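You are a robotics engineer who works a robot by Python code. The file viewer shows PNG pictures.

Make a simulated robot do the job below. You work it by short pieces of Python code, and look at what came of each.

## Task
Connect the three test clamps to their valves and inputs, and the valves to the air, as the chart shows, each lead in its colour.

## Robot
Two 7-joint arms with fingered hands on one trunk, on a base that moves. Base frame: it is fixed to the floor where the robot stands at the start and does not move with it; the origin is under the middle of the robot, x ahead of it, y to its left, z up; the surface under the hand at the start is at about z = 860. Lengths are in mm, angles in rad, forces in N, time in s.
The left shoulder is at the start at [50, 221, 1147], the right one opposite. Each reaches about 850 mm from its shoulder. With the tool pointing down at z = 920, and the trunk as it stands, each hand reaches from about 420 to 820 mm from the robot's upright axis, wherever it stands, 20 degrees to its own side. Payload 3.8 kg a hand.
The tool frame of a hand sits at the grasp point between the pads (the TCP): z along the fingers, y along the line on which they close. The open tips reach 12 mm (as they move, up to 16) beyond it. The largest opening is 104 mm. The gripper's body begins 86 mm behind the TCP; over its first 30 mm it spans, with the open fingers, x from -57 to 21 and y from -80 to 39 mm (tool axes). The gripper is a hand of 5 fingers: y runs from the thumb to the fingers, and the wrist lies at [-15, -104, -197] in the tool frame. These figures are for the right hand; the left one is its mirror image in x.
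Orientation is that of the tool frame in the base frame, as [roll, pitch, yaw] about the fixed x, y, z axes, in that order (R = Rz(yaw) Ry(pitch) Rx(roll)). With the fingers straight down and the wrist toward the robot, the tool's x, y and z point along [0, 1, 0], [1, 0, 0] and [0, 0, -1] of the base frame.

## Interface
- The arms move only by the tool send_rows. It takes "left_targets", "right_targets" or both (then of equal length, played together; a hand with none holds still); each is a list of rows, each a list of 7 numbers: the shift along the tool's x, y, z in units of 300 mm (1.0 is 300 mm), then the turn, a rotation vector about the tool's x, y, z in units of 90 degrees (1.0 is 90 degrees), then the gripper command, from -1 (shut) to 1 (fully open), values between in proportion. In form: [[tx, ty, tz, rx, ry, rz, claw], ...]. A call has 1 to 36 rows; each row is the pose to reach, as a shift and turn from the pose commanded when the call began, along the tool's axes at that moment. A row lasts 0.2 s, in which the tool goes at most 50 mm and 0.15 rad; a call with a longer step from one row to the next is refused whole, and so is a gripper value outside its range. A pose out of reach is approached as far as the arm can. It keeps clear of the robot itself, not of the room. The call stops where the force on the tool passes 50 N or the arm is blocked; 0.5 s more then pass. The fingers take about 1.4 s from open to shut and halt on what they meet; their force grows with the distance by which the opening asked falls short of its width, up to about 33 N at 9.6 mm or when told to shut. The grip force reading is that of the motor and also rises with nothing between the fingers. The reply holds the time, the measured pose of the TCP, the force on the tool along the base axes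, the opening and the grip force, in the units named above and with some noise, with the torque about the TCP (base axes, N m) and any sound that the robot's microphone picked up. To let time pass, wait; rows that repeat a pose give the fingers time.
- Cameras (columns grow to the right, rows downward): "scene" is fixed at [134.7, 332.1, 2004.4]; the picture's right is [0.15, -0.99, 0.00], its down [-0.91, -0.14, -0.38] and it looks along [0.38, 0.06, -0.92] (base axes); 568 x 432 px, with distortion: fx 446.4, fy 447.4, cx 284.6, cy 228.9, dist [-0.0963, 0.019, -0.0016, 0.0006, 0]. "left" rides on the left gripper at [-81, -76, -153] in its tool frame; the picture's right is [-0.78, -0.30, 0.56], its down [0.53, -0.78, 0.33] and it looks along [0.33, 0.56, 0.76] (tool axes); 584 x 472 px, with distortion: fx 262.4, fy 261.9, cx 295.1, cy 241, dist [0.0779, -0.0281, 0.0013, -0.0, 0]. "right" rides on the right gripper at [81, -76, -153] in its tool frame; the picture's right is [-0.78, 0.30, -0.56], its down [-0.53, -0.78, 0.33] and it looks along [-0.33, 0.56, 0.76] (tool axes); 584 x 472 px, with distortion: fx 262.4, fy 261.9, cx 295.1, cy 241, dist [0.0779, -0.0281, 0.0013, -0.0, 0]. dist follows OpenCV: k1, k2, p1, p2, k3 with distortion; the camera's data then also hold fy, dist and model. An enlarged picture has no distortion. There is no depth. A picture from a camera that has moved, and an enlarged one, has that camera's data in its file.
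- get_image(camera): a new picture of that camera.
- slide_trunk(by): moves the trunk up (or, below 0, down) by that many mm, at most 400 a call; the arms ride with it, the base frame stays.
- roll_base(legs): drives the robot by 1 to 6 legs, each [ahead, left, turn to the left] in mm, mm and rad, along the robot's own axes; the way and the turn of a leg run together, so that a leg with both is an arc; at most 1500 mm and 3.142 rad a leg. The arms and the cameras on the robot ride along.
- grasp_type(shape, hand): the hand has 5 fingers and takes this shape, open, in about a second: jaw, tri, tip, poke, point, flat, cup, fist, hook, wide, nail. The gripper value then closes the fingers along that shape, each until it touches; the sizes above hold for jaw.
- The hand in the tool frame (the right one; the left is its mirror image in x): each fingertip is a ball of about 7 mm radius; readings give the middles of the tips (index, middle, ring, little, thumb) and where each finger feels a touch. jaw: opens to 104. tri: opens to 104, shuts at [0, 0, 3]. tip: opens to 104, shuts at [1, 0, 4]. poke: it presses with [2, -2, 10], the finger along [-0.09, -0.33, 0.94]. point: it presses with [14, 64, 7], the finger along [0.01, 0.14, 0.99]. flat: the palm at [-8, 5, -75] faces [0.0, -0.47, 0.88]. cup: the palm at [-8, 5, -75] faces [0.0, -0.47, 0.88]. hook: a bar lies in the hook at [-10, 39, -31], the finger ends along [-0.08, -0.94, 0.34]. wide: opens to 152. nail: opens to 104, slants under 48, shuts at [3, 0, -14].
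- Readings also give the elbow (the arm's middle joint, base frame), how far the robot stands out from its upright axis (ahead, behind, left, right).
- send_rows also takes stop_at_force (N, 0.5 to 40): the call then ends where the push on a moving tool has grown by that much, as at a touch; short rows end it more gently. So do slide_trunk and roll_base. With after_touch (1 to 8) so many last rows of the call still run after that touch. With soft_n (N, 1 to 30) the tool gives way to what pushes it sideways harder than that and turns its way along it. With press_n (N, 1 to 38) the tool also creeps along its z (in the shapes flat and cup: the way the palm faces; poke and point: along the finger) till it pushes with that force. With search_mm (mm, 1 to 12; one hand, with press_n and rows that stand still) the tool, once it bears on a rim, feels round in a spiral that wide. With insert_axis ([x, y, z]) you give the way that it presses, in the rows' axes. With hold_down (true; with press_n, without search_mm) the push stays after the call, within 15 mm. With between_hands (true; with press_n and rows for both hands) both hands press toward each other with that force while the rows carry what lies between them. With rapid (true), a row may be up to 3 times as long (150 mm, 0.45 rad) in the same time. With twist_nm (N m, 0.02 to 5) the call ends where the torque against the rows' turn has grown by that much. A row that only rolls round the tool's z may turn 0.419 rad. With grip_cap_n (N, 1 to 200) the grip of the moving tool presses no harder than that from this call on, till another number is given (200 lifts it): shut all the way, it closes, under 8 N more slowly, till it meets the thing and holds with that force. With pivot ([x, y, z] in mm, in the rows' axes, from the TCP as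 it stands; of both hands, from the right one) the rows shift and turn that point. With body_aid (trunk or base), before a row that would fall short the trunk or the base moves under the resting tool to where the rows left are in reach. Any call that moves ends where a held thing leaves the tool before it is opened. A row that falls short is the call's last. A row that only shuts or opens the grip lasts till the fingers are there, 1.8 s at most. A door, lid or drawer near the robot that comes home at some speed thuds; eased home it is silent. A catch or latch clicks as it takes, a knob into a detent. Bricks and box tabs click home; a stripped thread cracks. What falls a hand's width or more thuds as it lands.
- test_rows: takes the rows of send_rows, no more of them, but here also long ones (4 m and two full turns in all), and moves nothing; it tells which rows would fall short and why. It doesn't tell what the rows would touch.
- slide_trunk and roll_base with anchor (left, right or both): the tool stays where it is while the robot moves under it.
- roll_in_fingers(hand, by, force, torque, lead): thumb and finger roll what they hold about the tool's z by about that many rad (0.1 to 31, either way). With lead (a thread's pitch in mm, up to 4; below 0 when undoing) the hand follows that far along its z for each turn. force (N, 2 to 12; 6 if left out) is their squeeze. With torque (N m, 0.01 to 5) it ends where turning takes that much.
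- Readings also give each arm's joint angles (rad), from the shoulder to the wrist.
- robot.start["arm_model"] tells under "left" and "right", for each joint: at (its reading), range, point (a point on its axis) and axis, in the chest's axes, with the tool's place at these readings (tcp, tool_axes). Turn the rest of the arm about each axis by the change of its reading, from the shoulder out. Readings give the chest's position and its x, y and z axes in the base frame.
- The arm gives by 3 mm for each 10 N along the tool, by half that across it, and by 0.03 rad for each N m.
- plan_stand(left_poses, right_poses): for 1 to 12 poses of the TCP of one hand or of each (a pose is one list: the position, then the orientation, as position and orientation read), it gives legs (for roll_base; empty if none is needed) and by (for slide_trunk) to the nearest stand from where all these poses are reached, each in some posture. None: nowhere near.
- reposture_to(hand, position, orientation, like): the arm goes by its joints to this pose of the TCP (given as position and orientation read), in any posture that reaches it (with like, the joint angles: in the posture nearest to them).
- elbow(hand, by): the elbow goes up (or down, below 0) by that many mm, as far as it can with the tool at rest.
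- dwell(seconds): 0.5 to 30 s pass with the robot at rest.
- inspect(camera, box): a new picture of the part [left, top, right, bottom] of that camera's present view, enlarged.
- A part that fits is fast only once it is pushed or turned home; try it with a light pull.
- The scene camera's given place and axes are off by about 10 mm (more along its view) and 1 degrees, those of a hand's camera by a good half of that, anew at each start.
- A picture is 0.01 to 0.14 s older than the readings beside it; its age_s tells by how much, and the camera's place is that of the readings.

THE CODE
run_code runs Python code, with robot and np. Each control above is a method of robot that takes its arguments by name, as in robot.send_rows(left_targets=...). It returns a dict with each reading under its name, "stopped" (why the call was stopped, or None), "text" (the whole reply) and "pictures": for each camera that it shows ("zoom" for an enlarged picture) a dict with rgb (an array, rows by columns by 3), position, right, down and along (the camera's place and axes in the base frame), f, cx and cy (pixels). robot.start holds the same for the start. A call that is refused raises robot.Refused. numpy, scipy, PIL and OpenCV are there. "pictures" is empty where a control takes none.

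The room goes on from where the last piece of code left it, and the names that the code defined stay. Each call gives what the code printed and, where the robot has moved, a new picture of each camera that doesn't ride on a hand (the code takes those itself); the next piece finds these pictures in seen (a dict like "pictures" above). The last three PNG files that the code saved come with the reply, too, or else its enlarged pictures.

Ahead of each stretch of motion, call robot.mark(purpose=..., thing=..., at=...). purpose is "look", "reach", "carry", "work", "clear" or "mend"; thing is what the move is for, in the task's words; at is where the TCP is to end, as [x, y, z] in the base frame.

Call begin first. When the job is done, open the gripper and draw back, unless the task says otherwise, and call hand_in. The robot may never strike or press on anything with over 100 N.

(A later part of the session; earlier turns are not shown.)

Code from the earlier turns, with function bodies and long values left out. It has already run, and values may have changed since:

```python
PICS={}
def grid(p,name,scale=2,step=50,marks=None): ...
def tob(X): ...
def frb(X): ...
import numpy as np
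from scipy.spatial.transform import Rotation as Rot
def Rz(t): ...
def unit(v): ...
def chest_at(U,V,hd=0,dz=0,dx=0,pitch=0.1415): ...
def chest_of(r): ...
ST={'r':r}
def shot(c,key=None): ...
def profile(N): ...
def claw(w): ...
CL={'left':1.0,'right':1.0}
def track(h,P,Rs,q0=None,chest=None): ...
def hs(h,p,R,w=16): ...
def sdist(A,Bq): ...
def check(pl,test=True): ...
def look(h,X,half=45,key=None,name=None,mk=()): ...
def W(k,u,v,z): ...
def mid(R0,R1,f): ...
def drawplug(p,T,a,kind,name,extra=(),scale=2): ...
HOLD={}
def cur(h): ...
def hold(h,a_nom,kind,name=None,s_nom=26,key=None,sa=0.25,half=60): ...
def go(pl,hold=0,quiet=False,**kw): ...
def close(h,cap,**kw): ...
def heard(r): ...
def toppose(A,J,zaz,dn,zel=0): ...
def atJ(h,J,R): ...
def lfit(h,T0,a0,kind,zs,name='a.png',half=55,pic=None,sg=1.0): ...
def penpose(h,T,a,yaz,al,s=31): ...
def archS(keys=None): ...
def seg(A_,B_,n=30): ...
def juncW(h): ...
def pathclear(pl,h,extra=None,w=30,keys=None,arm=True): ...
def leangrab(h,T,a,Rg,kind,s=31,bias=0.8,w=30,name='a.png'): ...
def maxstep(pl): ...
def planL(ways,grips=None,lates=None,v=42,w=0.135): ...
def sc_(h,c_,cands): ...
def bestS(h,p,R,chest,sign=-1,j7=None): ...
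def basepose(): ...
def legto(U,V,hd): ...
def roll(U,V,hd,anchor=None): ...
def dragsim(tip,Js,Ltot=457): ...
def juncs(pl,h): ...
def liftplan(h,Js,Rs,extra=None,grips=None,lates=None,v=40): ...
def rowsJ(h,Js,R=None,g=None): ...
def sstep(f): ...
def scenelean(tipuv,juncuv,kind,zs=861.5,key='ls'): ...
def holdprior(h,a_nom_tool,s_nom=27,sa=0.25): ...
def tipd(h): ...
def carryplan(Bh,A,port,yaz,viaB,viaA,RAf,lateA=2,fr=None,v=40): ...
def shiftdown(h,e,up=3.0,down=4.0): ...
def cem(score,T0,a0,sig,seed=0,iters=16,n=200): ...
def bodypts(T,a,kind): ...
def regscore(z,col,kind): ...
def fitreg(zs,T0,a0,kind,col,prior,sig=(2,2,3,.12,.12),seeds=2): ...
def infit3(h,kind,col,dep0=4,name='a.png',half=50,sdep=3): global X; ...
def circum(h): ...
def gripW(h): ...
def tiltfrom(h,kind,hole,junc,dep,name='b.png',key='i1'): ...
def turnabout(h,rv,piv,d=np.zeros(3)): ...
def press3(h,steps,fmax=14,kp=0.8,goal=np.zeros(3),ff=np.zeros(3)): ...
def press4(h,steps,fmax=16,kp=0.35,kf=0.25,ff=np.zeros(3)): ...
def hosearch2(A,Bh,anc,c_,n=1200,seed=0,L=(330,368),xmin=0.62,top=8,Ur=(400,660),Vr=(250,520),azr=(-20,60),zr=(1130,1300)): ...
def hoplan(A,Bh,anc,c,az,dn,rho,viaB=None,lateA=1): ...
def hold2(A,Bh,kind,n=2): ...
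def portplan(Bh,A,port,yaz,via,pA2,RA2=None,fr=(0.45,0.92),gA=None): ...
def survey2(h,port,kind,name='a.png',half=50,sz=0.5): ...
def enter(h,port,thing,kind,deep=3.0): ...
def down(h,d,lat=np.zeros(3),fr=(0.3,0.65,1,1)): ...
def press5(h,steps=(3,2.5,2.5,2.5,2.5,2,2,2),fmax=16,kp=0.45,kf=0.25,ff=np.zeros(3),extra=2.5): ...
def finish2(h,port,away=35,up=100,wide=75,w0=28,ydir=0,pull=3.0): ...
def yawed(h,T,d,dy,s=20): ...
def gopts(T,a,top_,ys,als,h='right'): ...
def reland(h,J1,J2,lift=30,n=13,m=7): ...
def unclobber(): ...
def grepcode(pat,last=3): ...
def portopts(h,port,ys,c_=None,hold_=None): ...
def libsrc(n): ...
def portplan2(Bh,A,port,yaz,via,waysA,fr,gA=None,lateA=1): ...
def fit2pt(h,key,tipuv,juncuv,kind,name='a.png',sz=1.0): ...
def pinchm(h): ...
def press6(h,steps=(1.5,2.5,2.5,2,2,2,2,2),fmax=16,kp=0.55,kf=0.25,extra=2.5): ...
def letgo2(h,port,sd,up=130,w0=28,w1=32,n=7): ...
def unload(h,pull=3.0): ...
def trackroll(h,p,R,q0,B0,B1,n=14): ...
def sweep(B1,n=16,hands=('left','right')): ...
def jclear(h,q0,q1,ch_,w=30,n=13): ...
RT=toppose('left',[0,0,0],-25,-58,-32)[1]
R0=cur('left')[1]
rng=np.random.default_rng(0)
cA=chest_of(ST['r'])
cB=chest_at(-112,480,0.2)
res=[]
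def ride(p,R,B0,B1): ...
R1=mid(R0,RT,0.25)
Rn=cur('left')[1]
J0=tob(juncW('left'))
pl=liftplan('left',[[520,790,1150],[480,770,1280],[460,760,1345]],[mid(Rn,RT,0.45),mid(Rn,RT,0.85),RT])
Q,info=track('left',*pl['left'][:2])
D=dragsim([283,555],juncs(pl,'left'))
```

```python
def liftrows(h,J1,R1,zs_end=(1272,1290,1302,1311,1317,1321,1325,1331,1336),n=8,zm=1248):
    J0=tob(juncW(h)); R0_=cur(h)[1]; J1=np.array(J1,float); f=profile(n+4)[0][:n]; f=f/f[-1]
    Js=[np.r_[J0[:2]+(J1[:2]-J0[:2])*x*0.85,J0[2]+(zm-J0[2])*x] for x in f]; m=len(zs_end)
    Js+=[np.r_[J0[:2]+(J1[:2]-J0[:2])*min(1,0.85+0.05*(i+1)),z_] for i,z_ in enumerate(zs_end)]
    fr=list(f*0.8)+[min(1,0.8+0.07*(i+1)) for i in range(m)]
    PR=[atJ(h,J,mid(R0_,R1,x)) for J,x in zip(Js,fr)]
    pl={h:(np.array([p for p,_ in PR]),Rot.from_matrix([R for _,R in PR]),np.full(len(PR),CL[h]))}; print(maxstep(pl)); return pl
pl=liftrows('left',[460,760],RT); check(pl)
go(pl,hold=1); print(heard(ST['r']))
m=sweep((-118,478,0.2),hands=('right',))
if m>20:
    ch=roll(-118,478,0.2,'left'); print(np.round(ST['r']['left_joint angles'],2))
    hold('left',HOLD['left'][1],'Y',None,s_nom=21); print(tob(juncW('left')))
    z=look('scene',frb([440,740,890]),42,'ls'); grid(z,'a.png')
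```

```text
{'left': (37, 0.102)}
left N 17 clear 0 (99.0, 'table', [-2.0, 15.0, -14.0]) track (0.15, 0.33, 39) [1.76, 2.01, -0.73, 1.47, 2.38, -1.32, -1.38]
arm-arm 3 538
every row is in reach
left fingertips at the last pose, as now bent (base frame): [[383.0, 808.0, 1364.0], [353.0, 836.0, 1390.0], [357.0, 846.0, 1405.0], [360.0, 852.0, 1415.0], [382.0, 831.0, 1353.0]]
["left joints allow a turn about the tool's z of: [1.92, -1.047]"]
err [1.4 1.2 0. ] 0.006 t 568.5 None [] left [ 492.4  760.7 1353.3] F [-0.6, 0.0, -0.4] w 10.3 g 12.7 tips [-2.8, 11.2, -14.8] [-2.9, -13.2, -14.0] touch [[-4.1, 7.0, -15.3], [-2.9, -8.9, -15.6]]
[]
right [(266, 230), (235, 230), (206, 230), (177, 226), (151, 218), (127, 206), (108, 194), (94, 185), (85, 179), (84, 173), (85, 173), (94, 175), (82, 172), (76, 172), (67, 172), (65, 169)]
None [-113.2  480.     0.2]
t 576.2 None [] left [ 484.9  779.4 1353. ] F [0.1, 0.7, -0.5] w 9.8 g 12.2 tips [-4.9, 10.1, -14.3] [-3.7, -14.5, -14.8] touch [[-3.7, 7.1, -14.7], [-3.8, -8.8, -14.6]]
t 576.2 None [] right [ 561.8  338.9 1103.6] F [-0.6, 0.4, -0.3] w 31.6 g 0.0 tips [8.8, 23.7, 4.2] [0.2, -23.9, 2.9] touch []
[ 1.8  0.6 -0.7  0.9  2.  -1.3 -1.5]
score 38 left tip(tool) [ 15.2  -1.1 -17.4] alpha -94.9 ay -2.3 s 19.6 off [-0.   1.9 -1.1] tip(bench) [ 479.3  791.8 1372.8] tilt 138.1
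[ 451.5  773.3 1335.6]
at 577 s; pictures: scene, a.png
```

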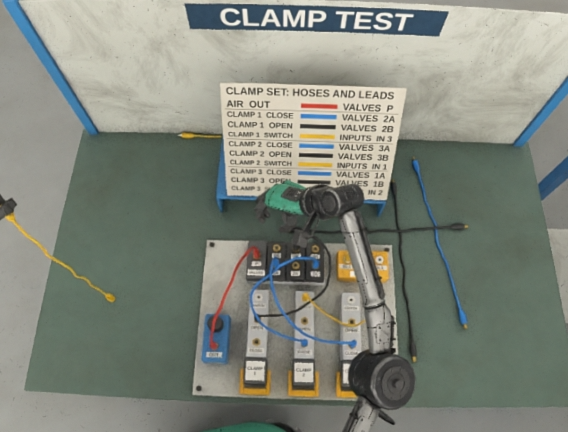

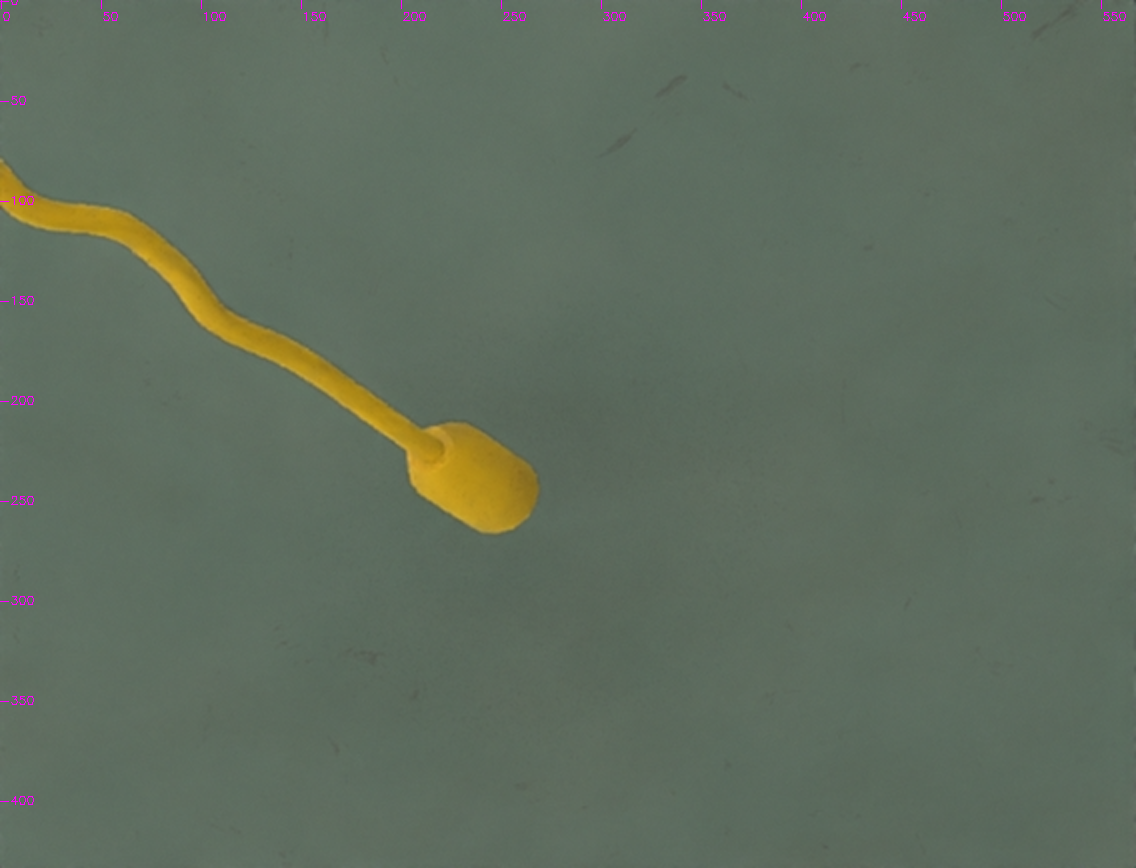

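```python
print(tob(W('ls',428,447,924)),tob(W('ls',520,507,874))); grepcode(r'=trace\(',1)
J0=tob(juncW('left')); J1=np.array([455,758,1312.]); J2=np.array([455,678,1311.])
Js=[J0+(J1-J0)*sstep(x) for x in np.arange(1,6)/5]+[J1+(J2-J1)*sstep(x) for x in np.arange(1,8)/7]
pl=rowsJ('left',Js); go(pl,hold=2); print(tob(juncW('left')))
z=look('scene',frb([430,700,890]),42,'ls'); grid(z,'a.png')
```

```text
[429.1 756.9 924. ] [429.1 757.  874. ]
##### code233
J,e=tri([RY('ls',640,447),RY('lr0',512,541)]); print(tob(J),e)
zr=look('right',J-[0,0,20],35,'lf')
T0=W('ls',672,418,862); a0=unit(T0-J); T0=J+a0*50; print(tob(T0),tob(a0*100))
bf=None
for sd_ in range(3):
["left joints allow a turn about the tool's z of: [1.047, -0.698]"]
err [-0.4  1.2 -0.4] 0.002 t 579.6 None [] left [ 486.8  682.4 1329.2] F [0.0, 0.3, -0.1] w 9.8 g 12.0 tips [-4.9, 10.1, -14.3] [-3.7, -14.5, -14.8] touch [[-3.7, 6.8, -14.4], [-4.3, -9.0, -14.7]]
[ 455.4  676.8 1311.4]
at 580 s; pictures: scene, a.png
```

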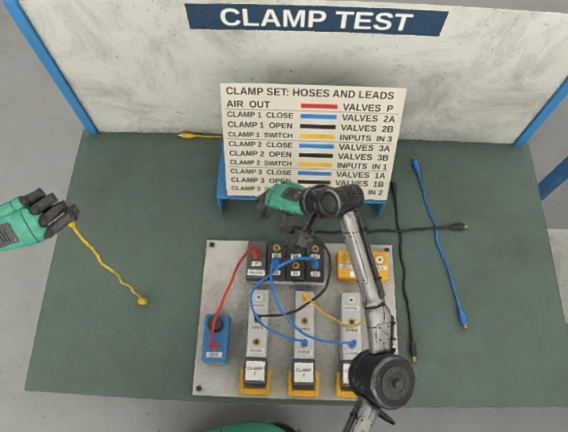

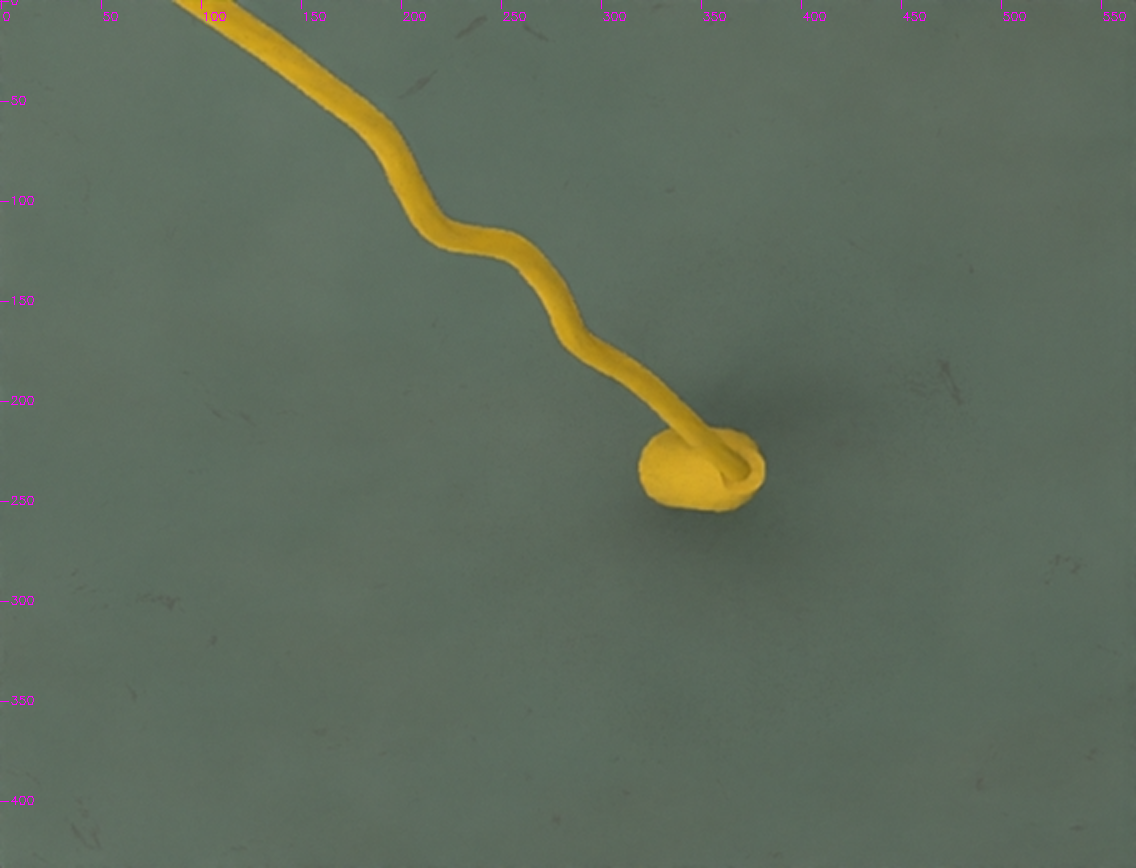

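```python
def lean2(tipuv,juncuv,kind,zs=862.5,key='ls'):
    T0=W(key,*tipuv,zs); bb=None
    for zz in np.arange(885,915,0.25):
        J=W(key,*juncuv,zz); e=abs(np.linalg.norm(J-T0)-50)
        if bb is None or e<bb[0]: bb=(e,J)
    J0=bb[1]; a=unit(T0-J0)
    print(tob(T0),tob(J0),tob(a*100),'lean %.0f toward %.0f'%(np.degrees(np.arccos(-a[2])),np.degrees(np.arctan2(*tob(a)[[1,0]]))))
    drawplug(PICS[key],T0,a,kind,'a.png'); return T0,a
T,a=lean2((656,465),(738,472),'Y')
gopts(T,a,juncW('left'),[-25,-15,-5],[0,4])
pg,Rg=penpose('right',T,a,-15,3); pp=pg+Rg@[-28,0,-18]; p0,R0=cur('right')
ways=[(frb(x),mid(R0,Rg,f)) for x,f in (((550,400,1145),0.3),((520,490,1135),0.6),((470,590,1020),0.9))]+[(frb([440,632,945]),Rg),(pp,Rg)]
pl=planL({'right':ways},{'right':claw(36)},None); check(pl)
cab=seg(T-a*52,juncW('left'),60); pathclear(pl,'right',cab,36)
```

```text
[430.7 693.3 862.5] [421.1 663.9 901.8] [ 19.3  58.8 -78.6] lean 38 toward 72
-25 0 (0.63, 71, 24) 21 (30.8, 'table') pre (31.0, 'table') (0.62, 50, 26)
-25 4 (0.68, 82, 24) 21 (32.4, 'table') pre (34.9, 'table') (0.65, 60, 31)
-15 0 (0.64, 59, 26) 19 (33.2, 'table') pre (33.4, 'table') (0.63, 37, 20)
-15 4 (0.71, 70, 26) 18 (35.3, 'table') pre (37.8, 'table') (0.68, 47, 24)
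-5 0 (0.61, 47, 17) 16 (33.9, 'table') pre (28.6, 'knob') (0.51, 23, 15)
-5 4 (0.71, 58, 27) 14 (35.9, 'table') pre (37.1, 'knob') (0.63, 34, 18)
right N 16 clear 15 (33.5, 'table', [-9.5, 36.27272727272727, -24.0]) track (0.88, 0.41, 72) [1.16, 0.47, -1.36, 1.84, 0.28, -1.31, 2.09]
arm-arm 8 141
every row is in reach
right fingertips at the last pose, as now bent (base frame): [[357.0, 692.0, 892.0], [355.0, 678.0, 882.0], [317.0, 636.0, 920.0], [313.0, 624.0, 919.0], [309.0, 692.0, 886.0]]
[[62, 99, 316, 0.67, 193], [67, 99, 306, 0.74, 211], [60, 99, 289, 0.84, 216], [53, 99, 268, 0.92, 215], [49, 99, 244, 1.0, 202], [56, 99, 215, 0.98, 189], [71, 99, 180, 0.88, 166], [68, 99, 145, 0.79, 136], [55, 99, 115, 0.72, 107], [41, 99, 89, 0.68, 76], [42, 99, 63, 0.65, 54], [47, 87, 37, 0.66, 41], [50, 66, 17, 0.67, 32], [45, 44, 14, 0.67, 23], [43, 39, 21, 0.67, 22], [43, 34, 21, 0.67, 21]]
at 580 s; pictures: scene, a.png
```

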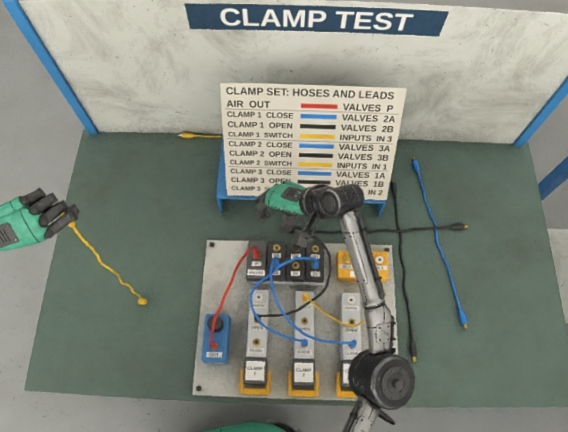

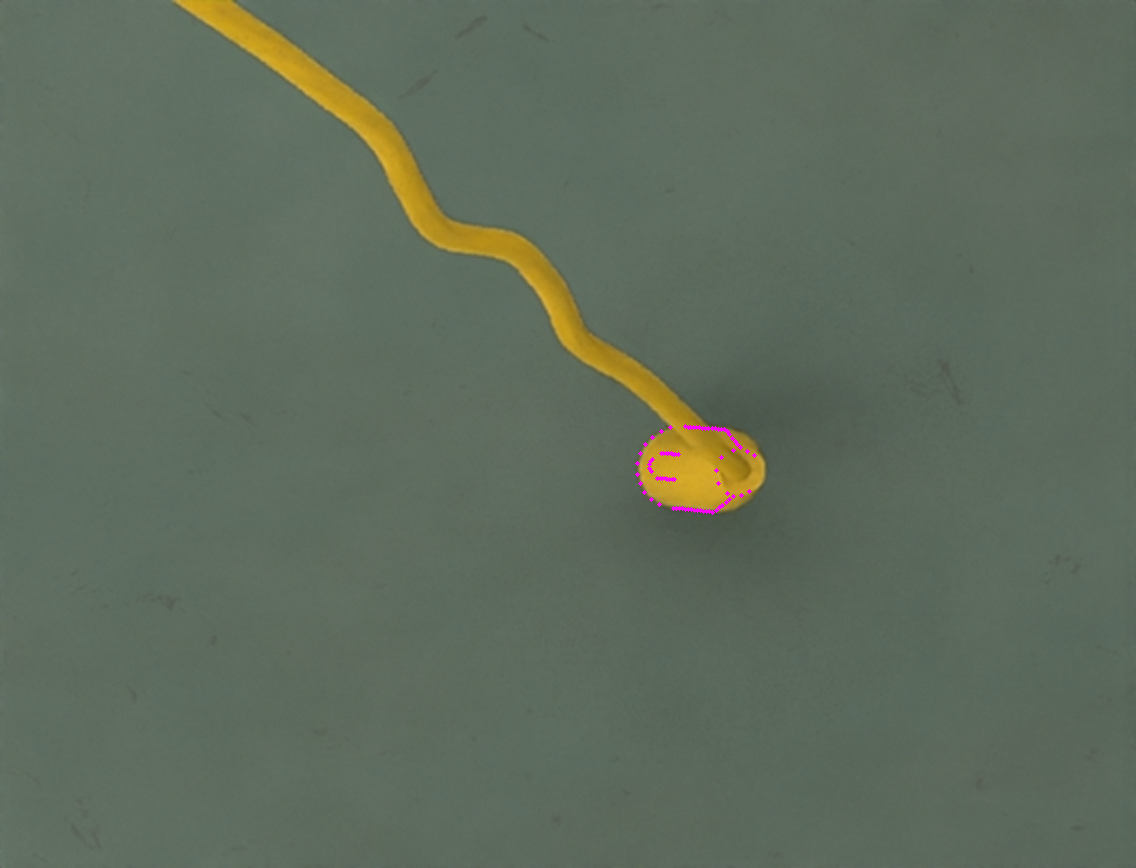

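```python
pg,Rg=penpose('right',T,a,-20,3); pp=pg+Rg@[-28,0,-18]
ways=[(frb(x),mid(R0,Rg,f)) for x,f in (((550,400,1145),0.3),((520,490,1135),0.6),((462,580,1020),0.9))]+[(frb([426,620,940]),Rg),(pp,Rg)]
pl=planL({'right':ways},{'right':claw(36)},None); check(pl,False); pathclear(pl,'right',cab,36)
robot.mark(purpose='reach',thing='lower plug of the yellow lead',at=pg.tolist())
r=go(pl,hold=1)
T,a=lfit('right',T,a,'Y',862.5)
```

```text
right N 16 clear 15 (32.0, 'table', [-9.5, 36.27272727272727, -24.0]) track (0.9, 0.43, 72) [1.17, 0.45, -1.36, 1.83, 0.31, -1.36, 2.14]
arm-arm 8 140
[[62, 99, 316, 0.67, 193], [67, 99, 307, 0.74, 211], [61, 99, 291, 0.83, 216], [54, 99, 271, 0.92, 216], [49, 99, 247, 1.0, 204], [56, 99, 217, 0.99, 191], [70, 99, 182, 0.9, 169], [67, 99, 151, 0.8, 147], [54, 99, 122, 0.71, 114], [37, 99, 96, 0.65, 88], [32, 99, 72, 0.62, 66], [39, 73, 50, 0.6, 49], [43, 50, 34, 0.6, 40], [47, 34, 24, 0.64, 29], [49, 38, 21, 0.67, 26], [49, 32, 21, 0.68, 25]]
["right joints allow a turn about the tool's z of: [1.571, -6.283]"]
err [1.8 1.1 0.4] 0.004 t 583.4 None [] right [410.6 641.4 888.7] F [0.1, 0.9, -0.2] w 34.2 g 0.0 tips [9.2, 24.0, 4.0] [-0.5, -24.6, 3.1] touch []
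plug [429.6 691.7 861.6] axis [ 20.1  58.6 -78.5] lean 38 toward 71 score 39
right tip(tool) [29.4  1.4 52.2] alpha 3.3 ay 0.4 s 50.4 off [26.6  1.  -1.5] tip(bench) [429.6 691.7 861.6] tilt 38.3
at 583 s; pictures: scene, a.png
```

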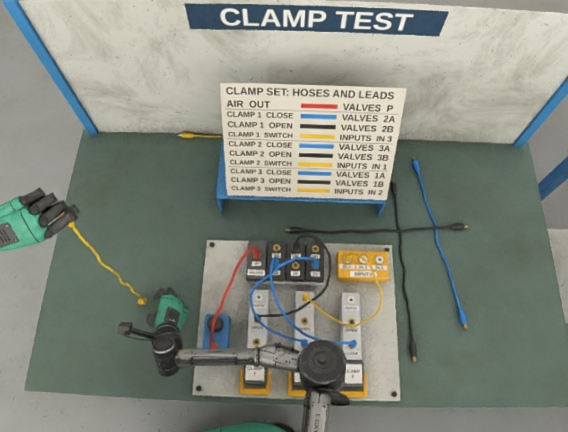

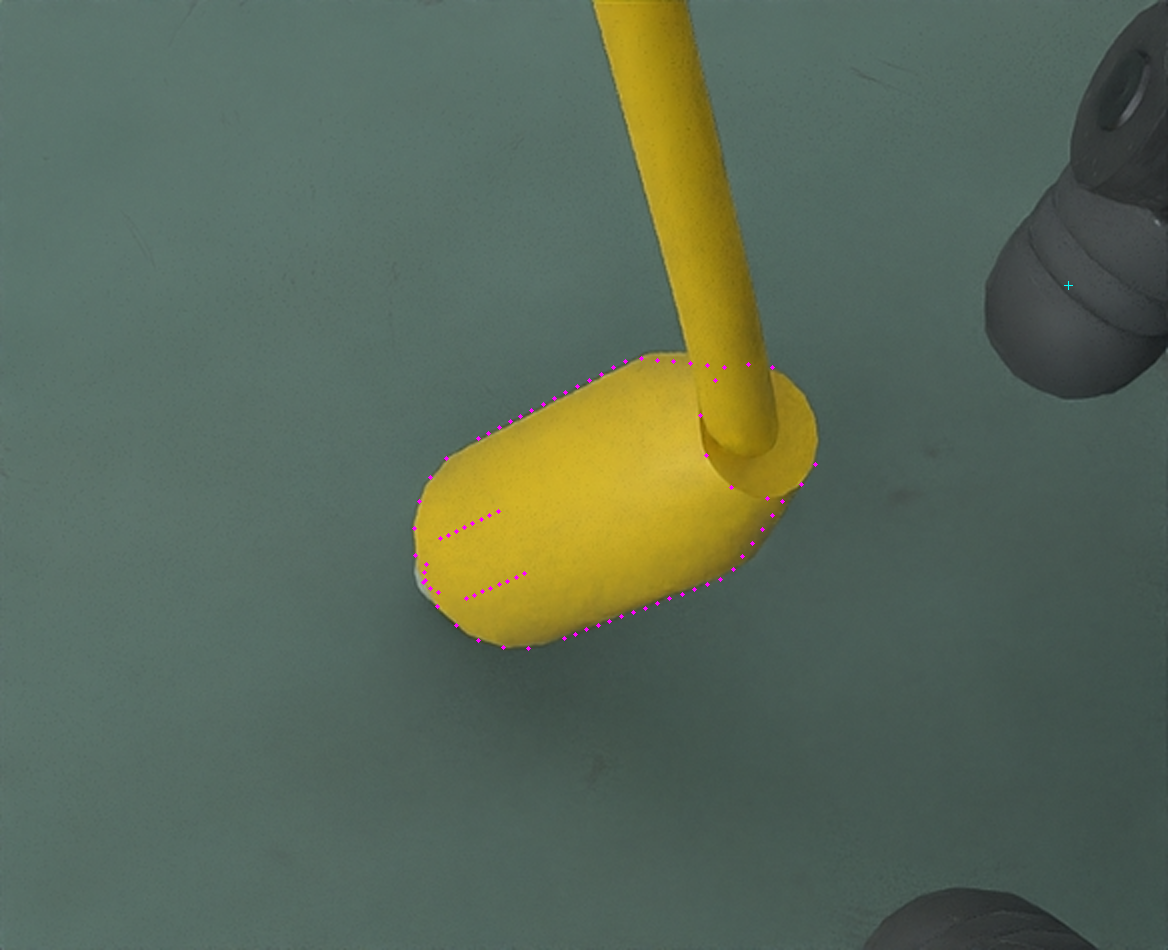

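```python
pg,Rg=penpose('right',T,a,-20,3)
T,a=leangrab('right',T,a,Rg,'Y')
```

```text
["right joints allow a turn about the tool's z of: [1.92, -6.283]"]
err [ 2.6  1.4 -0.9] 0.006 t 584.8 None [] right [422.3 672.7 890.4] F [-0.2, -0.5, 0.2] w 28.1 g 0.1 tips [9.2, 21.3, 4.2] [0.1, -23.0, 2.5] touch []
plug [428.9 692.1 860.6] axis [ 19.   59.  -78.5] lean 38 toward 72 score 42
right tip(tool) [ 0.8  1.1 36.4] alpha 3.1 ay -0.6 s 33.1 off [-1.2  2.3  0.1] tip(bench) [428.9 692.1 860.6] tilt 38.3
at 585 s; pictures: scene, a.png
```

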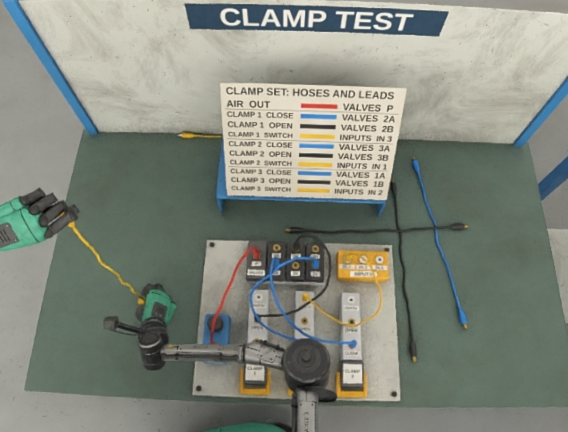

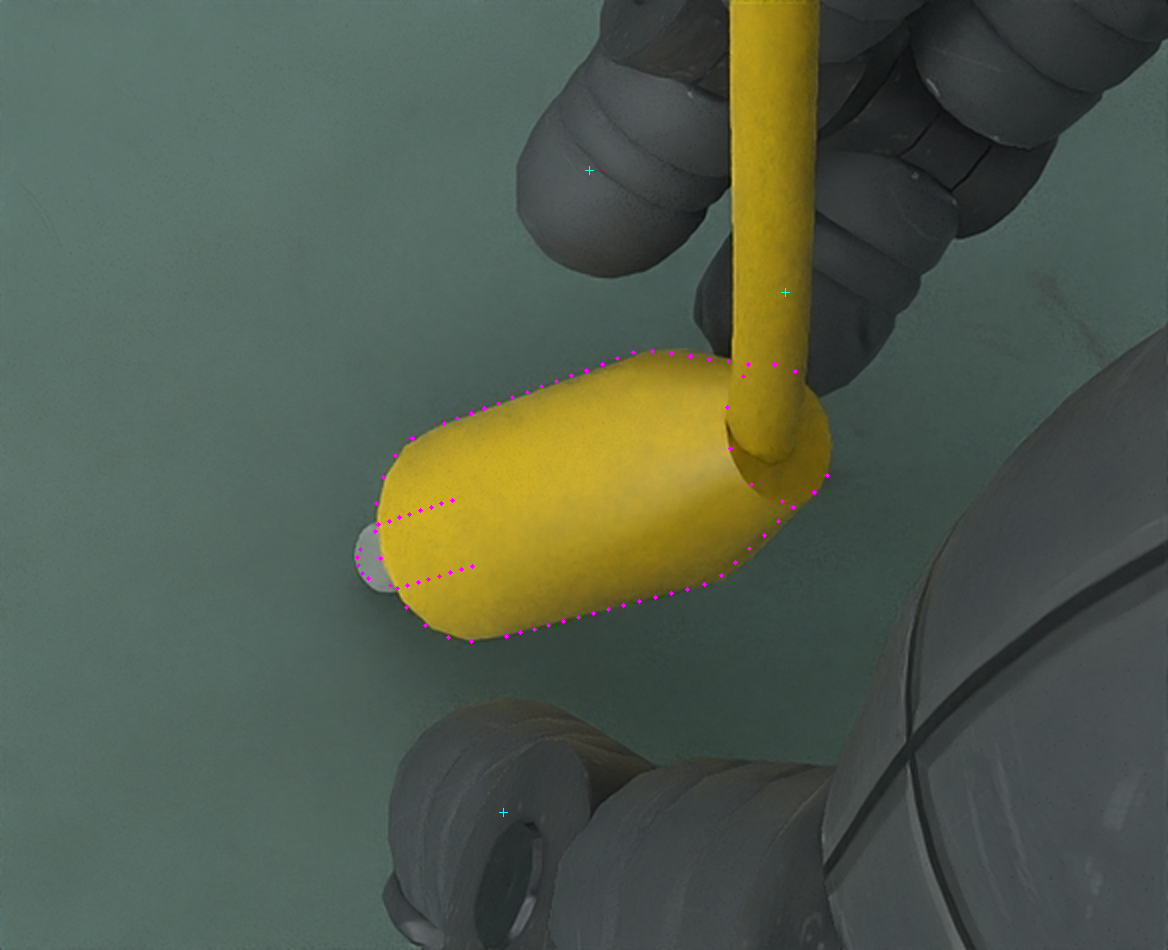

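```python
a_t=cur('right')[1].T@a
r=close('right',18)
if r['right_grip_force']<9: close('right',18)
hold('right',a_t,'Y','a.png',s_nom=33); print(circum('right'))
ch=chest_of(ST['r'])
portopts('right','C1S',[-75,-60,-45,-30,-15,0,15,30,45,60,75,90,105],ch,HOLD['right'])
portopts('right','IN3',[-15,0,15,30,45,60,75],ch)
```

```text
t 586.1 None [] right [422.3 672.5 890.3] F [0.2, 0.4, 0.4] w 7.3 g 12.6 tips [8.5, 9.4, 4.5] [-0.5, -13.1, 2.1] touch [[4.3, 5.7, 3.6], [-5.5, 5.8, 3.8], [-1.1, -7.7, 2.6]]
score 26 right tip(tool) [ 2.6 -1.7 35.9] alpha 6.3 ay -1.0 s 32.9 off [-0.8  0.7  0.1] tip(bench) [426.7 693.8 862. ] tilt 41.5
(array([-0.2, -0.2,  3.5]), np.float64(12.944665903104422))
C1S -75 [(0.26, {'R': -28, 'B1': -5, 'B2': -4}, 58, (41.5, 'clamp')), (0.29, {'R': -23, 'B1': -4, 'B2': 11}, 35, (14.5, 'clamp'))]
C1S -60 [(0.31, {'R': -23, 'B1': -4, 'B2': -5}, 69, (41.5, 'clamp')), (0.32, {'R': -26, 'B1': -7, 'B2': 5}, 44, (14.5, 'clamp'))]
C1S -45 [(0.38, {'R': -13, 'B1': -10, 'B2': -7}, 80, (41.7, 'clamp')), (0.36, {'R': -21, 'B1': -9, 'B2': 2}, 60, (14.7, 'clamp'))]
C1S -30 [(0.45, {'R': -1, 'B1': -8, 'B2': -7}, 95, (41.7, 'clamp')), (0.43, {'R': -6, 'B1': -7, 'K1': 25, 'B2': 0}, 77, (14.7, 'clamp'))]
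C1S -15 [(0.5, {'R': 11, 'B1': -8, 'B2': -6}, 112, (41.7, 'clamp')), (0.51, {'R': 11, 'B1': -9, 'K1': 18, 'B2': -5}, 93, (14.7, 'clamp'))]
C1S 0 [(0.45, {'R': 17, 'B1': -9, 'B2': -5}, 102, (41.6, 'clamp')), (0.45, {'R': 9, 'B1': -11, 'K1': 13, 'B2': -9}, 79, (14.7, 'clamp'))]
C1S 15 [(0.42, {'R': 20, 'B1': -3, 'B2': -5}, 92, (41.5, 'clamp')), (0.43, {'R': 14, 'B1': -8, 'K1': 13, 'B2': -11}, 70, (14.5, 'clamp'))]
C1S 30 [(0.44, {'R': 23, 'B1': -1, 'B2': -1}, 85, (41.5, 'clamp')), (0.44, {'B1': -10, 'K1': 17, 'B2': -12}, 71, (14.5, 'clamp'))]
C1S 45 [(0.49, {'R': 25, 'B1': 2, 'B2': 2}, 87, (41.6, 'clamp')), (0.49, {'B1': -6, 'K1': 21, 'B2': -14}, 67, (14.6, 'clamp'))]
C1S 60 [(0.57, {'R': 24, 'B1': -2, 'B2': -8}, 88, (41.6, 'clamp')), (0.58, {'B1': -6, 'B2': -15}, 73, (14.7, 'clamp'))]
C1S 75 [(0.68, {'R': 20, 'B1': 0, 'B2': -11}, 94, (41.6, 'clamp')), (0.68, {'B1': -6, 'B2': -16}, 75, (14.6, 'clamp'))]
C1S 90 [(0.81, {'R': 17, 'B1': 5, 'B2': -6}, 107, (41.5, 'clamp')), (0.81, {'B1': -6, 'B2': -19}, 89, (14.5, 'clamp'))]
C1S 105 [(0.75, {'R': 16, 'B1': 6, 'B2': -1}, 107, (41.5, 'clamp')), (0.78, {'B1': -5, 'B2': -20}, 90, (14.5, 'clamp'))]
IN3 -15 [(0.92, {'Y1': 16}, 138, (42.0, 'in')), (0.96, {'Y1': 8}, 117, (15.2, 'in'))]
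IN3 0 [(1.03, {'Y1': 23}, 143, (41.9, 'in')), (1.07, {'Y1': 16}, 121, (15.0, 'in'))]
IN3 15 [(0.98, {}, 143, (41.9, 'in')), (0.97, {}, 119, (14.9, 'in'))]
IN3 30 [(0.84, {}, 140, (41.9, 'in')), (0.84, {}, 120, (14.9, 'in'))]
IN3 45 [(0.65, {}, 141, (41.9, 'in')), (0.65, {}, 118, (14.9, 'in'))]
IN3 60 [(0.39, {}, 148, (41.9, 'in')), (0.38, {'Y1': 25}, 124, (14.9, 'in'))]
IN3 75 [(-1, {'Y1': 20}, None, (41.9, 'in')), (-1, {'Y1': 19}, None, (14.9, 'in'))]
at 586 s; pictures: scene, a.png
```

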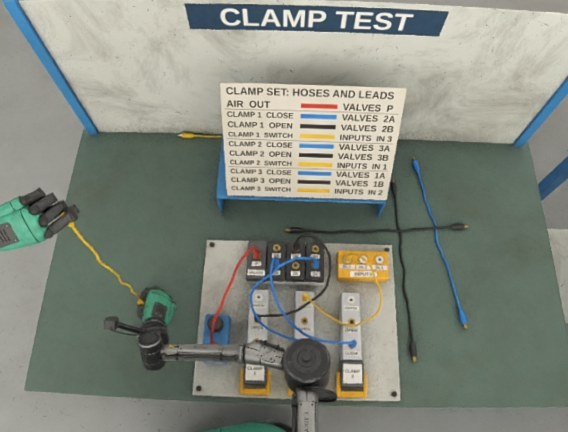

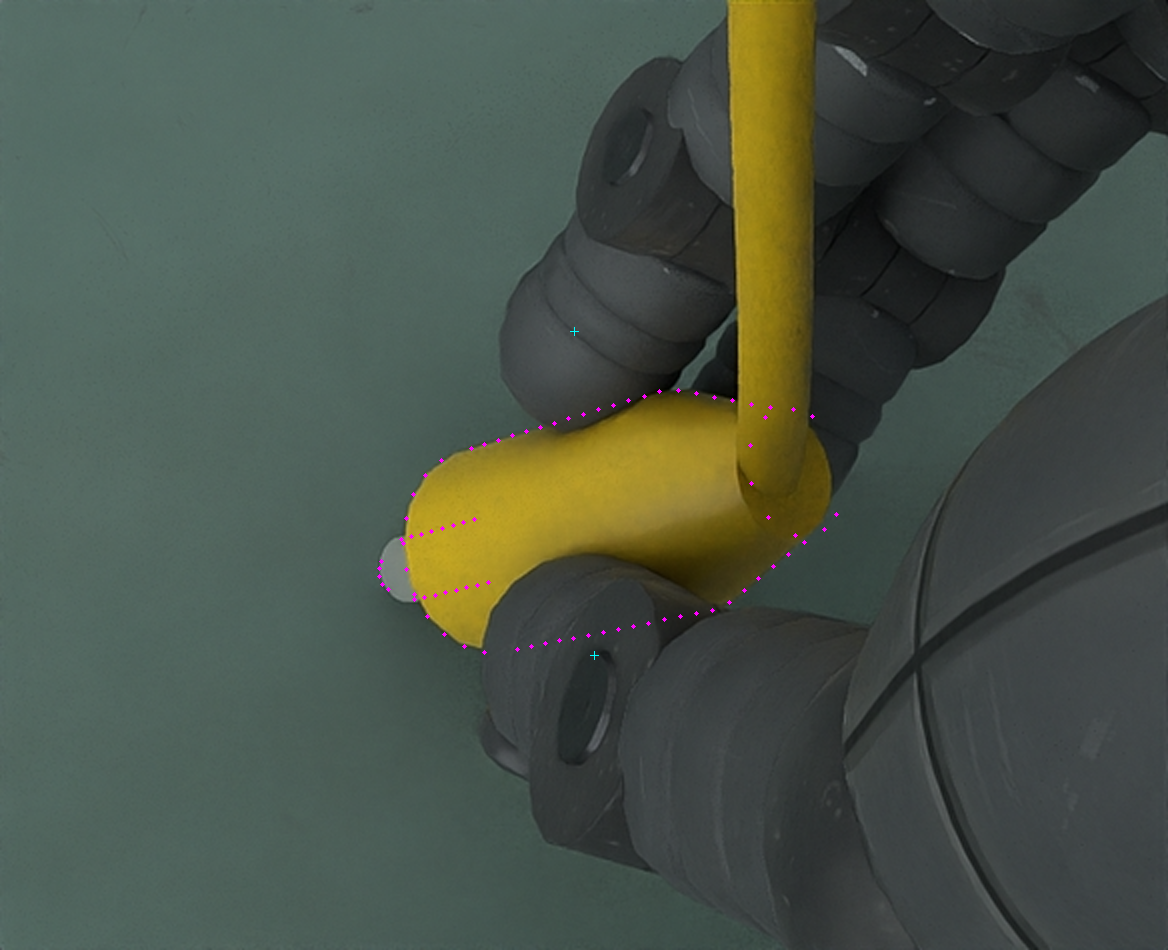

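```python
RLf=toppose('left',[0,0,0],-25,-58,-38)[1]
pl,pH=carryplan('right','left','C1S',42,[[418,662,960],[428,580,1110],[452,460,1178],[463,383,1130],[462,379,1025]],[[440,745,1355],[400,660,1385],[385,500,1300]],RLf,fr=[0.05,0.4,0.85,1,1])
for k in ('R','B1','B2'): print(k,[round(sdist(hs('right',p_,R_,16),archS([k]))) for p_,R_ in zip(pl['right'][0],pl['right'][1].as_matrix())])
print([tob(x).round().tolist() for x in pl['right'][0][-9:]])
```

```text
left N 20 clear 0 (99.0, 'table', [-2.0, 15.0, -14.0]) track (0.15, 0.69, 63) [1.71, 0.39, -0.86, 1.57, 1.61, -0.96, -0.78]
right N 20 clear 19 (41.4, 'clamp', [8.5, 15.0, 3.0]) track (0.65, 0.42, 81) [1.35, 1.21, -1.17, 2.04, 1.2, -1.08, 0.31]
arm-arm 11 145
every row is in reach
left fingertips at the last pose, as now bent (base frame): [[343.0, 544.0, 1326.0], [317.0, 571.0, 1356.0], [323.0, 580.0, 1371.0], [327.0, 586.0, 1382.0], [342.0, 567.0, 1317.0]]
right fingertips at the last pose, as now bent (base frame): [[390.0, 439.0, 967.0], [402.0, 429.0, 969.0], [398.0, 408.0, 1031.0], [405.0, 401.0, 1038.0], [380.0, 417.0, 968.0]]
span [405, 377, 342, 312, 291, 280, 283, 289, 282, 274, 266, 264, 272, 284, 292, 302, 317, 334, 342, 344]
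[[76, 43], [83, 72], [91, 89], [89, 99], [90, 99], [93, 99], [98, 99], [96, 99], [100, 99], [94, 99], [84, 99], [72, 99], [55, 99], [34, 99], [4, 99], [-7, 99], [-8, 99], [-2, 68], [-2, 48], [1, 41]]
tip [256, 243, 227, 215, 201, 182, 160, 136, 115, 96, 76, 53, 26, 17, 30, 13, 32, 60, 52, 50]
R [76, 83, 91, 89, 90, 93, 98, 96, 100, 94, 84, 72, 55, 34, 4, -7, -8, 4, 21, 25]
B1 [181, 178, 171, 166, 166, 172, 175, 179, 184, 178, 169, 154, 128, 99, 62, 25, -4, 2, -2, 3]
B2 [229, 228, 223, 209, 198, 192, 191, 187, 186, 186, 172, 149, 117, 83, 47, 21, 7, -2, 6, 1]
[[452.0, 458.0, 1178.0], [458.0, 422.0, 1166.0], [462.0, 391.0, 1145.0], [463.0, 381.0, 1109.0], [463.0, 380.0, 1071.0], [462.0, 379.0, 1033.0], [454.0, 378.0, 996.0], [443.0, 377.0, 977.0], [439.0, 377.0, 970.0]]
at 586 s; pictures: scene
```

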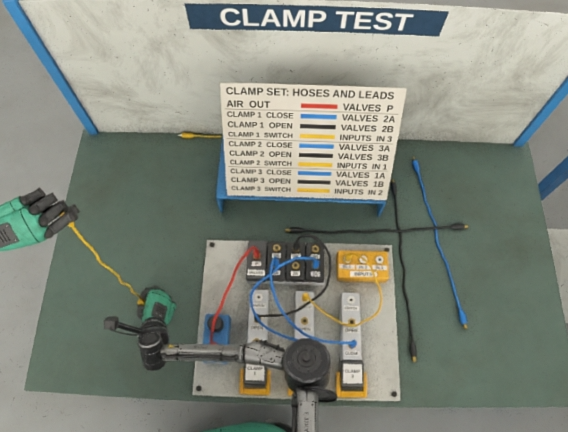

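```python
pl,pH=carryplan('right','left','C1S',42,[[418,662,960],[428,580,1110],[450,460,1185],[460,380,1135],[460,377,1030]],[[440,745,1355],[400,660,1385],[385,500,1300]],RLf,fr=[0.05,0.4,0.85,1,1],v=34)
robot.mark(purpose='carry',thing='yellow lead to clamp 1 SWITCH',at=pH.tolist())
go(pl,hold=1); print(circum('right'))
T,a,X=survey2('right','C1S','Y'); print(tipd('right'))
grid(shot('right','r'),'b.png')
```

```text
left N 22 clear 0 (99.0, 'table', [-2.0, 15.0, -14.0]) track (0.14, 0.69, 66) [1.74, 0.41, -0.9, 1.57, 1.65, -0.93, -0.78]
right N 22 clear 21 (41.4, 'clamp', [8.5, 15.0, 3.0]) track (0.61, 0.45, 81) [1.35, 1.21, -1.17, 2.04, 1.2, -1.08, 0.31]
arm-arm 11 149
every row is in reach
left fingertips at the last pose, as now bent (base frame): [[343.0, 544.0, 1326.0], [317.0, 571.0, 1356.0], [323.0, 580.0, 1371.0], [327.0, 586.0, 1382.0], [342.0, 567.0, 1317.0]]
right fingertips at the last pose, as now bent (base frame): [[390.0, 439.0, 967.0], [402.0, 429.0, 969.0], [398.0, 408.0, 1031.0], [405.0, 401.0, 1038.0], [380.0, 417.0, 968.0]]
span [406, 382, 351, 323, 302, 288, 284, 289, 288, 278, 269, 264, 265, 272, 281, 289, 295, 305, 319, 334, 341, 344]
[[75, 42], [82, 67], [91, 84], [90, 99], [89, 99], [90, 99], [94, 99], [98, 99], [97, 99], [103, 99], [96, 99], [87, 99], [77, 99], [63, 99], [45, 99], [20, 99], [0, 99], [-8, 99], [-6, 98], [-4, 66], [-1, 47], [1, 41]]
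tip [256, 245, 231, 219, 208, 193, 175, 155, 134, 113, 94, 76, 55, 33, 23, 26, 21, 11, 37, 60, 52, 50]
["left joints allow a turn about the tool's z of: [2.269, -3.491]", "right joints allow a turn about the tool's z of: [2.618, -3.142]"]
err [ 2.1  1.1 -1.1] 0.007 t 591.8 None [] right [436.8 376.5 973.4] F [-0.3, 0.2, 0.3] w 3.8 g 18.5 tips [9.8, 8.3, 4.9] [1.0, -10.7, 2.9] touch [[6.1, 6.3, 3.3], [-7.0, 6.9, 3.9], [-0.1, -6.1, 2.8]]
err [-2.6 -0.7 -0.5] 0.004 t 591.8 None [] left [ 420.5  503.4 1315.4] F [0.7, 0.2, -0.1] w 10.0 g 11.9 tips [-4.9, 10.1, -14.3] [-3.9, -14.0, -15.2] touch [[-4.1, 6.5, -14.6], [-4.9, -9.0, -15.9]]
(array([-0.6,  1.6,  4.2]), np.float64(12.39817587417834))
score 28 right tip(tool) [ 2.7 -1.8 36. ] alpha 7.1 ay -4.1 s 32.1 off [-2.1  1.   0.3] tip(bench) [436.6 374.1 935.2] tilt 3.5
  socket shift [-0.7 -1.7  0.2]  tip-hole [-1.6  0.4 14.9]  axis [ -5.3  -3.1 -99.8] hole px [445.4 536.3]
[13.5 12.8 11.5]
at 592 s; pictures: scene, a.png, b.png
```

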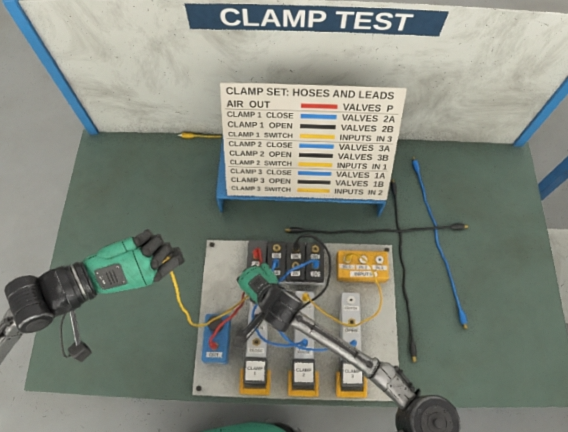

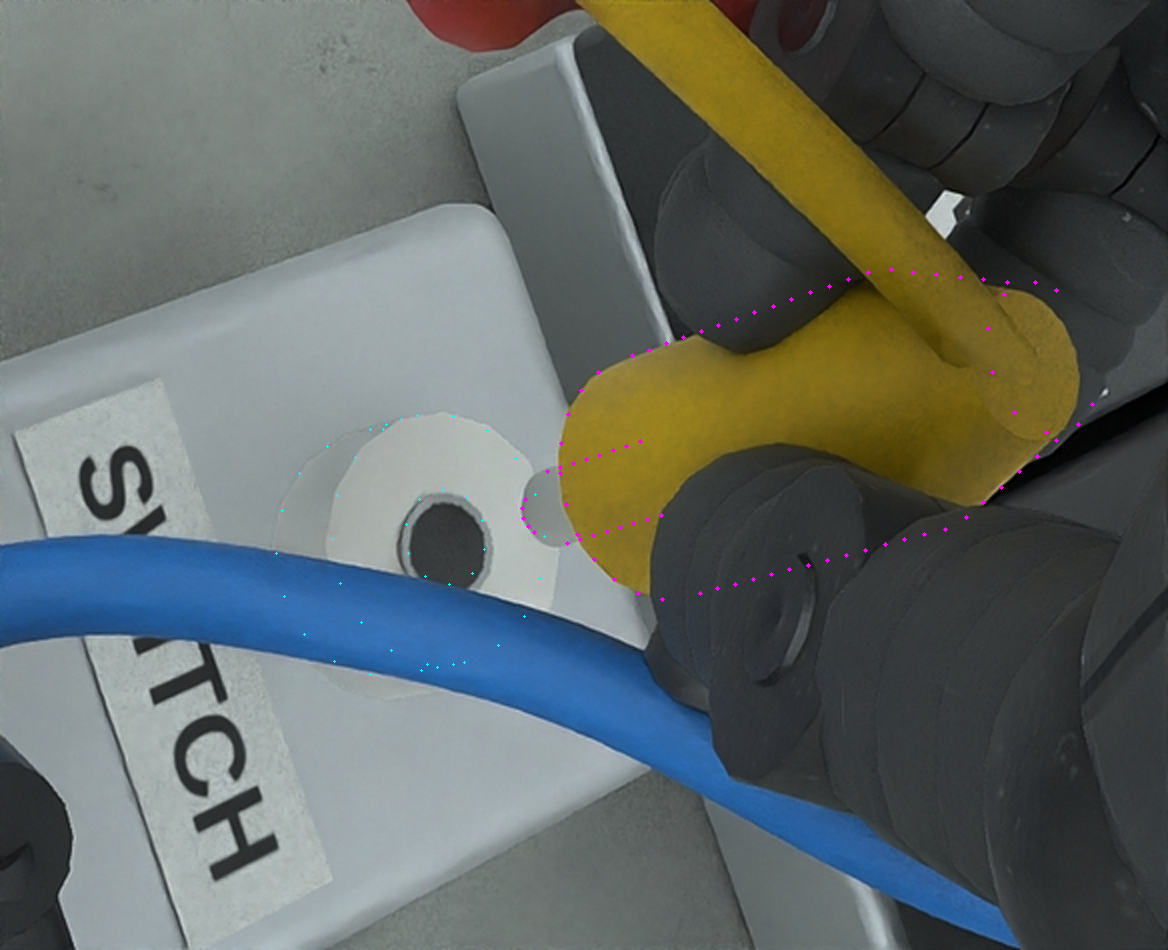

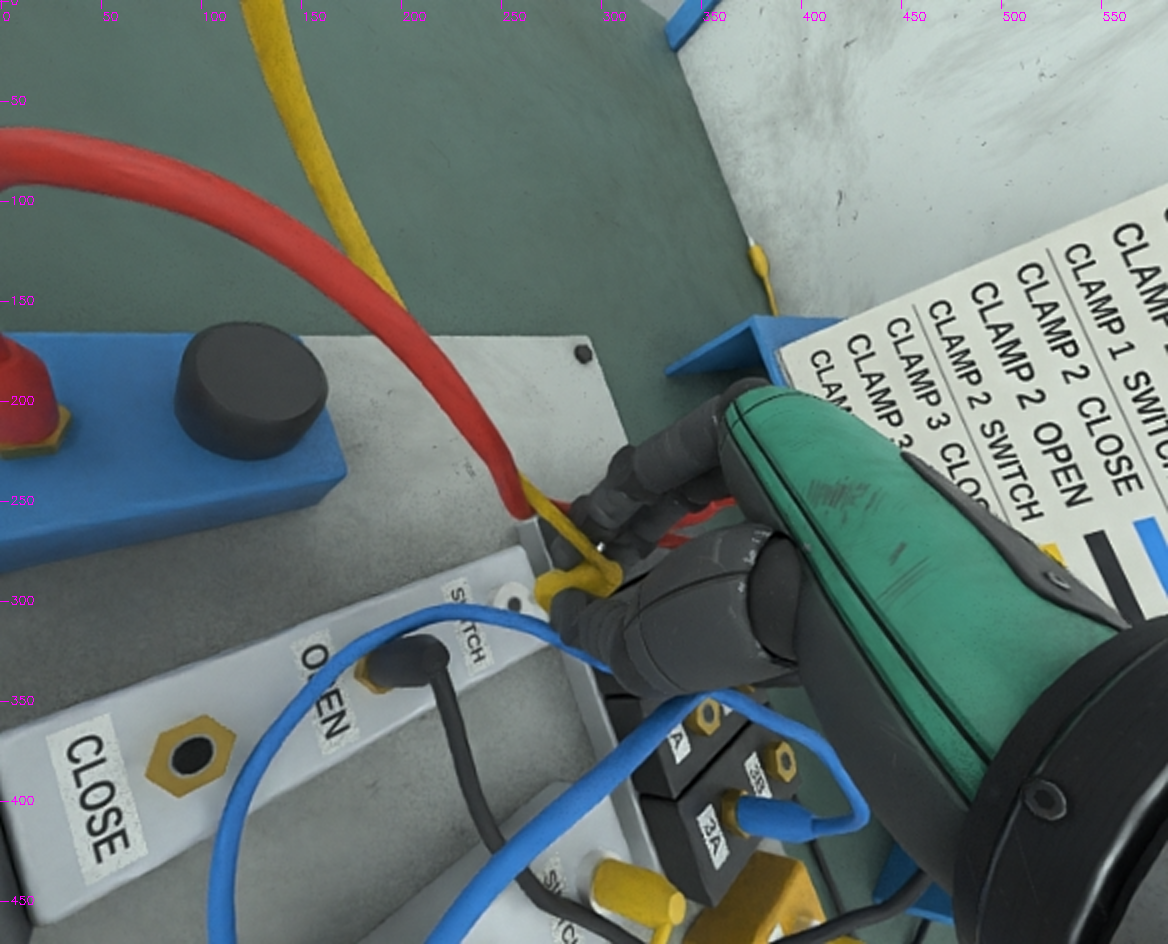

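```python
T,a=fit2pt('right','last_right',(551,508),(1030,366),'Y','b.png'); X=W('last_right',445,543,X[2]); print('tip-hole',tob(T-X))
enter('right','C1S','yellow plug into clamp 1 SWITCH','Y')
```

```text
right tip(tool) [ 1.9 -1.1 36.2] alpha 5.4 ay -2.1 s 32.3 off [-1.9  0.6  0.2] tip(bench) [437.6 374.  935.1] tilt 1.7
axis [  -0.8   -2.9 -100. ] tipd [13.6 13.3 11.1] res [-0.   0.4  1.7  0.1]
tip-hole [-0.4  0.7 14.8]
tip [-2.4  0.4  5.2] F [-1.  -1.7  1.3] g 17.7 None
tip [-0.8 -0.8  6. ] F [-0.   0.5  0.6] g 18.0 None [] [[5.9, 5.4, 4.1], [-6.9, 8.0, 3.8], [-0.1, -6.0, 3.3]]
tip [-0.4 -0.3 -2.3] F [ 0.1 -0.5  3.2] grip [ 1.1  2.  29.6] (array([-0.5,  2.6,  4.4]), np.float64(11.773881392126695))
at 595 s; pictures: scene, b.png, a.png
```

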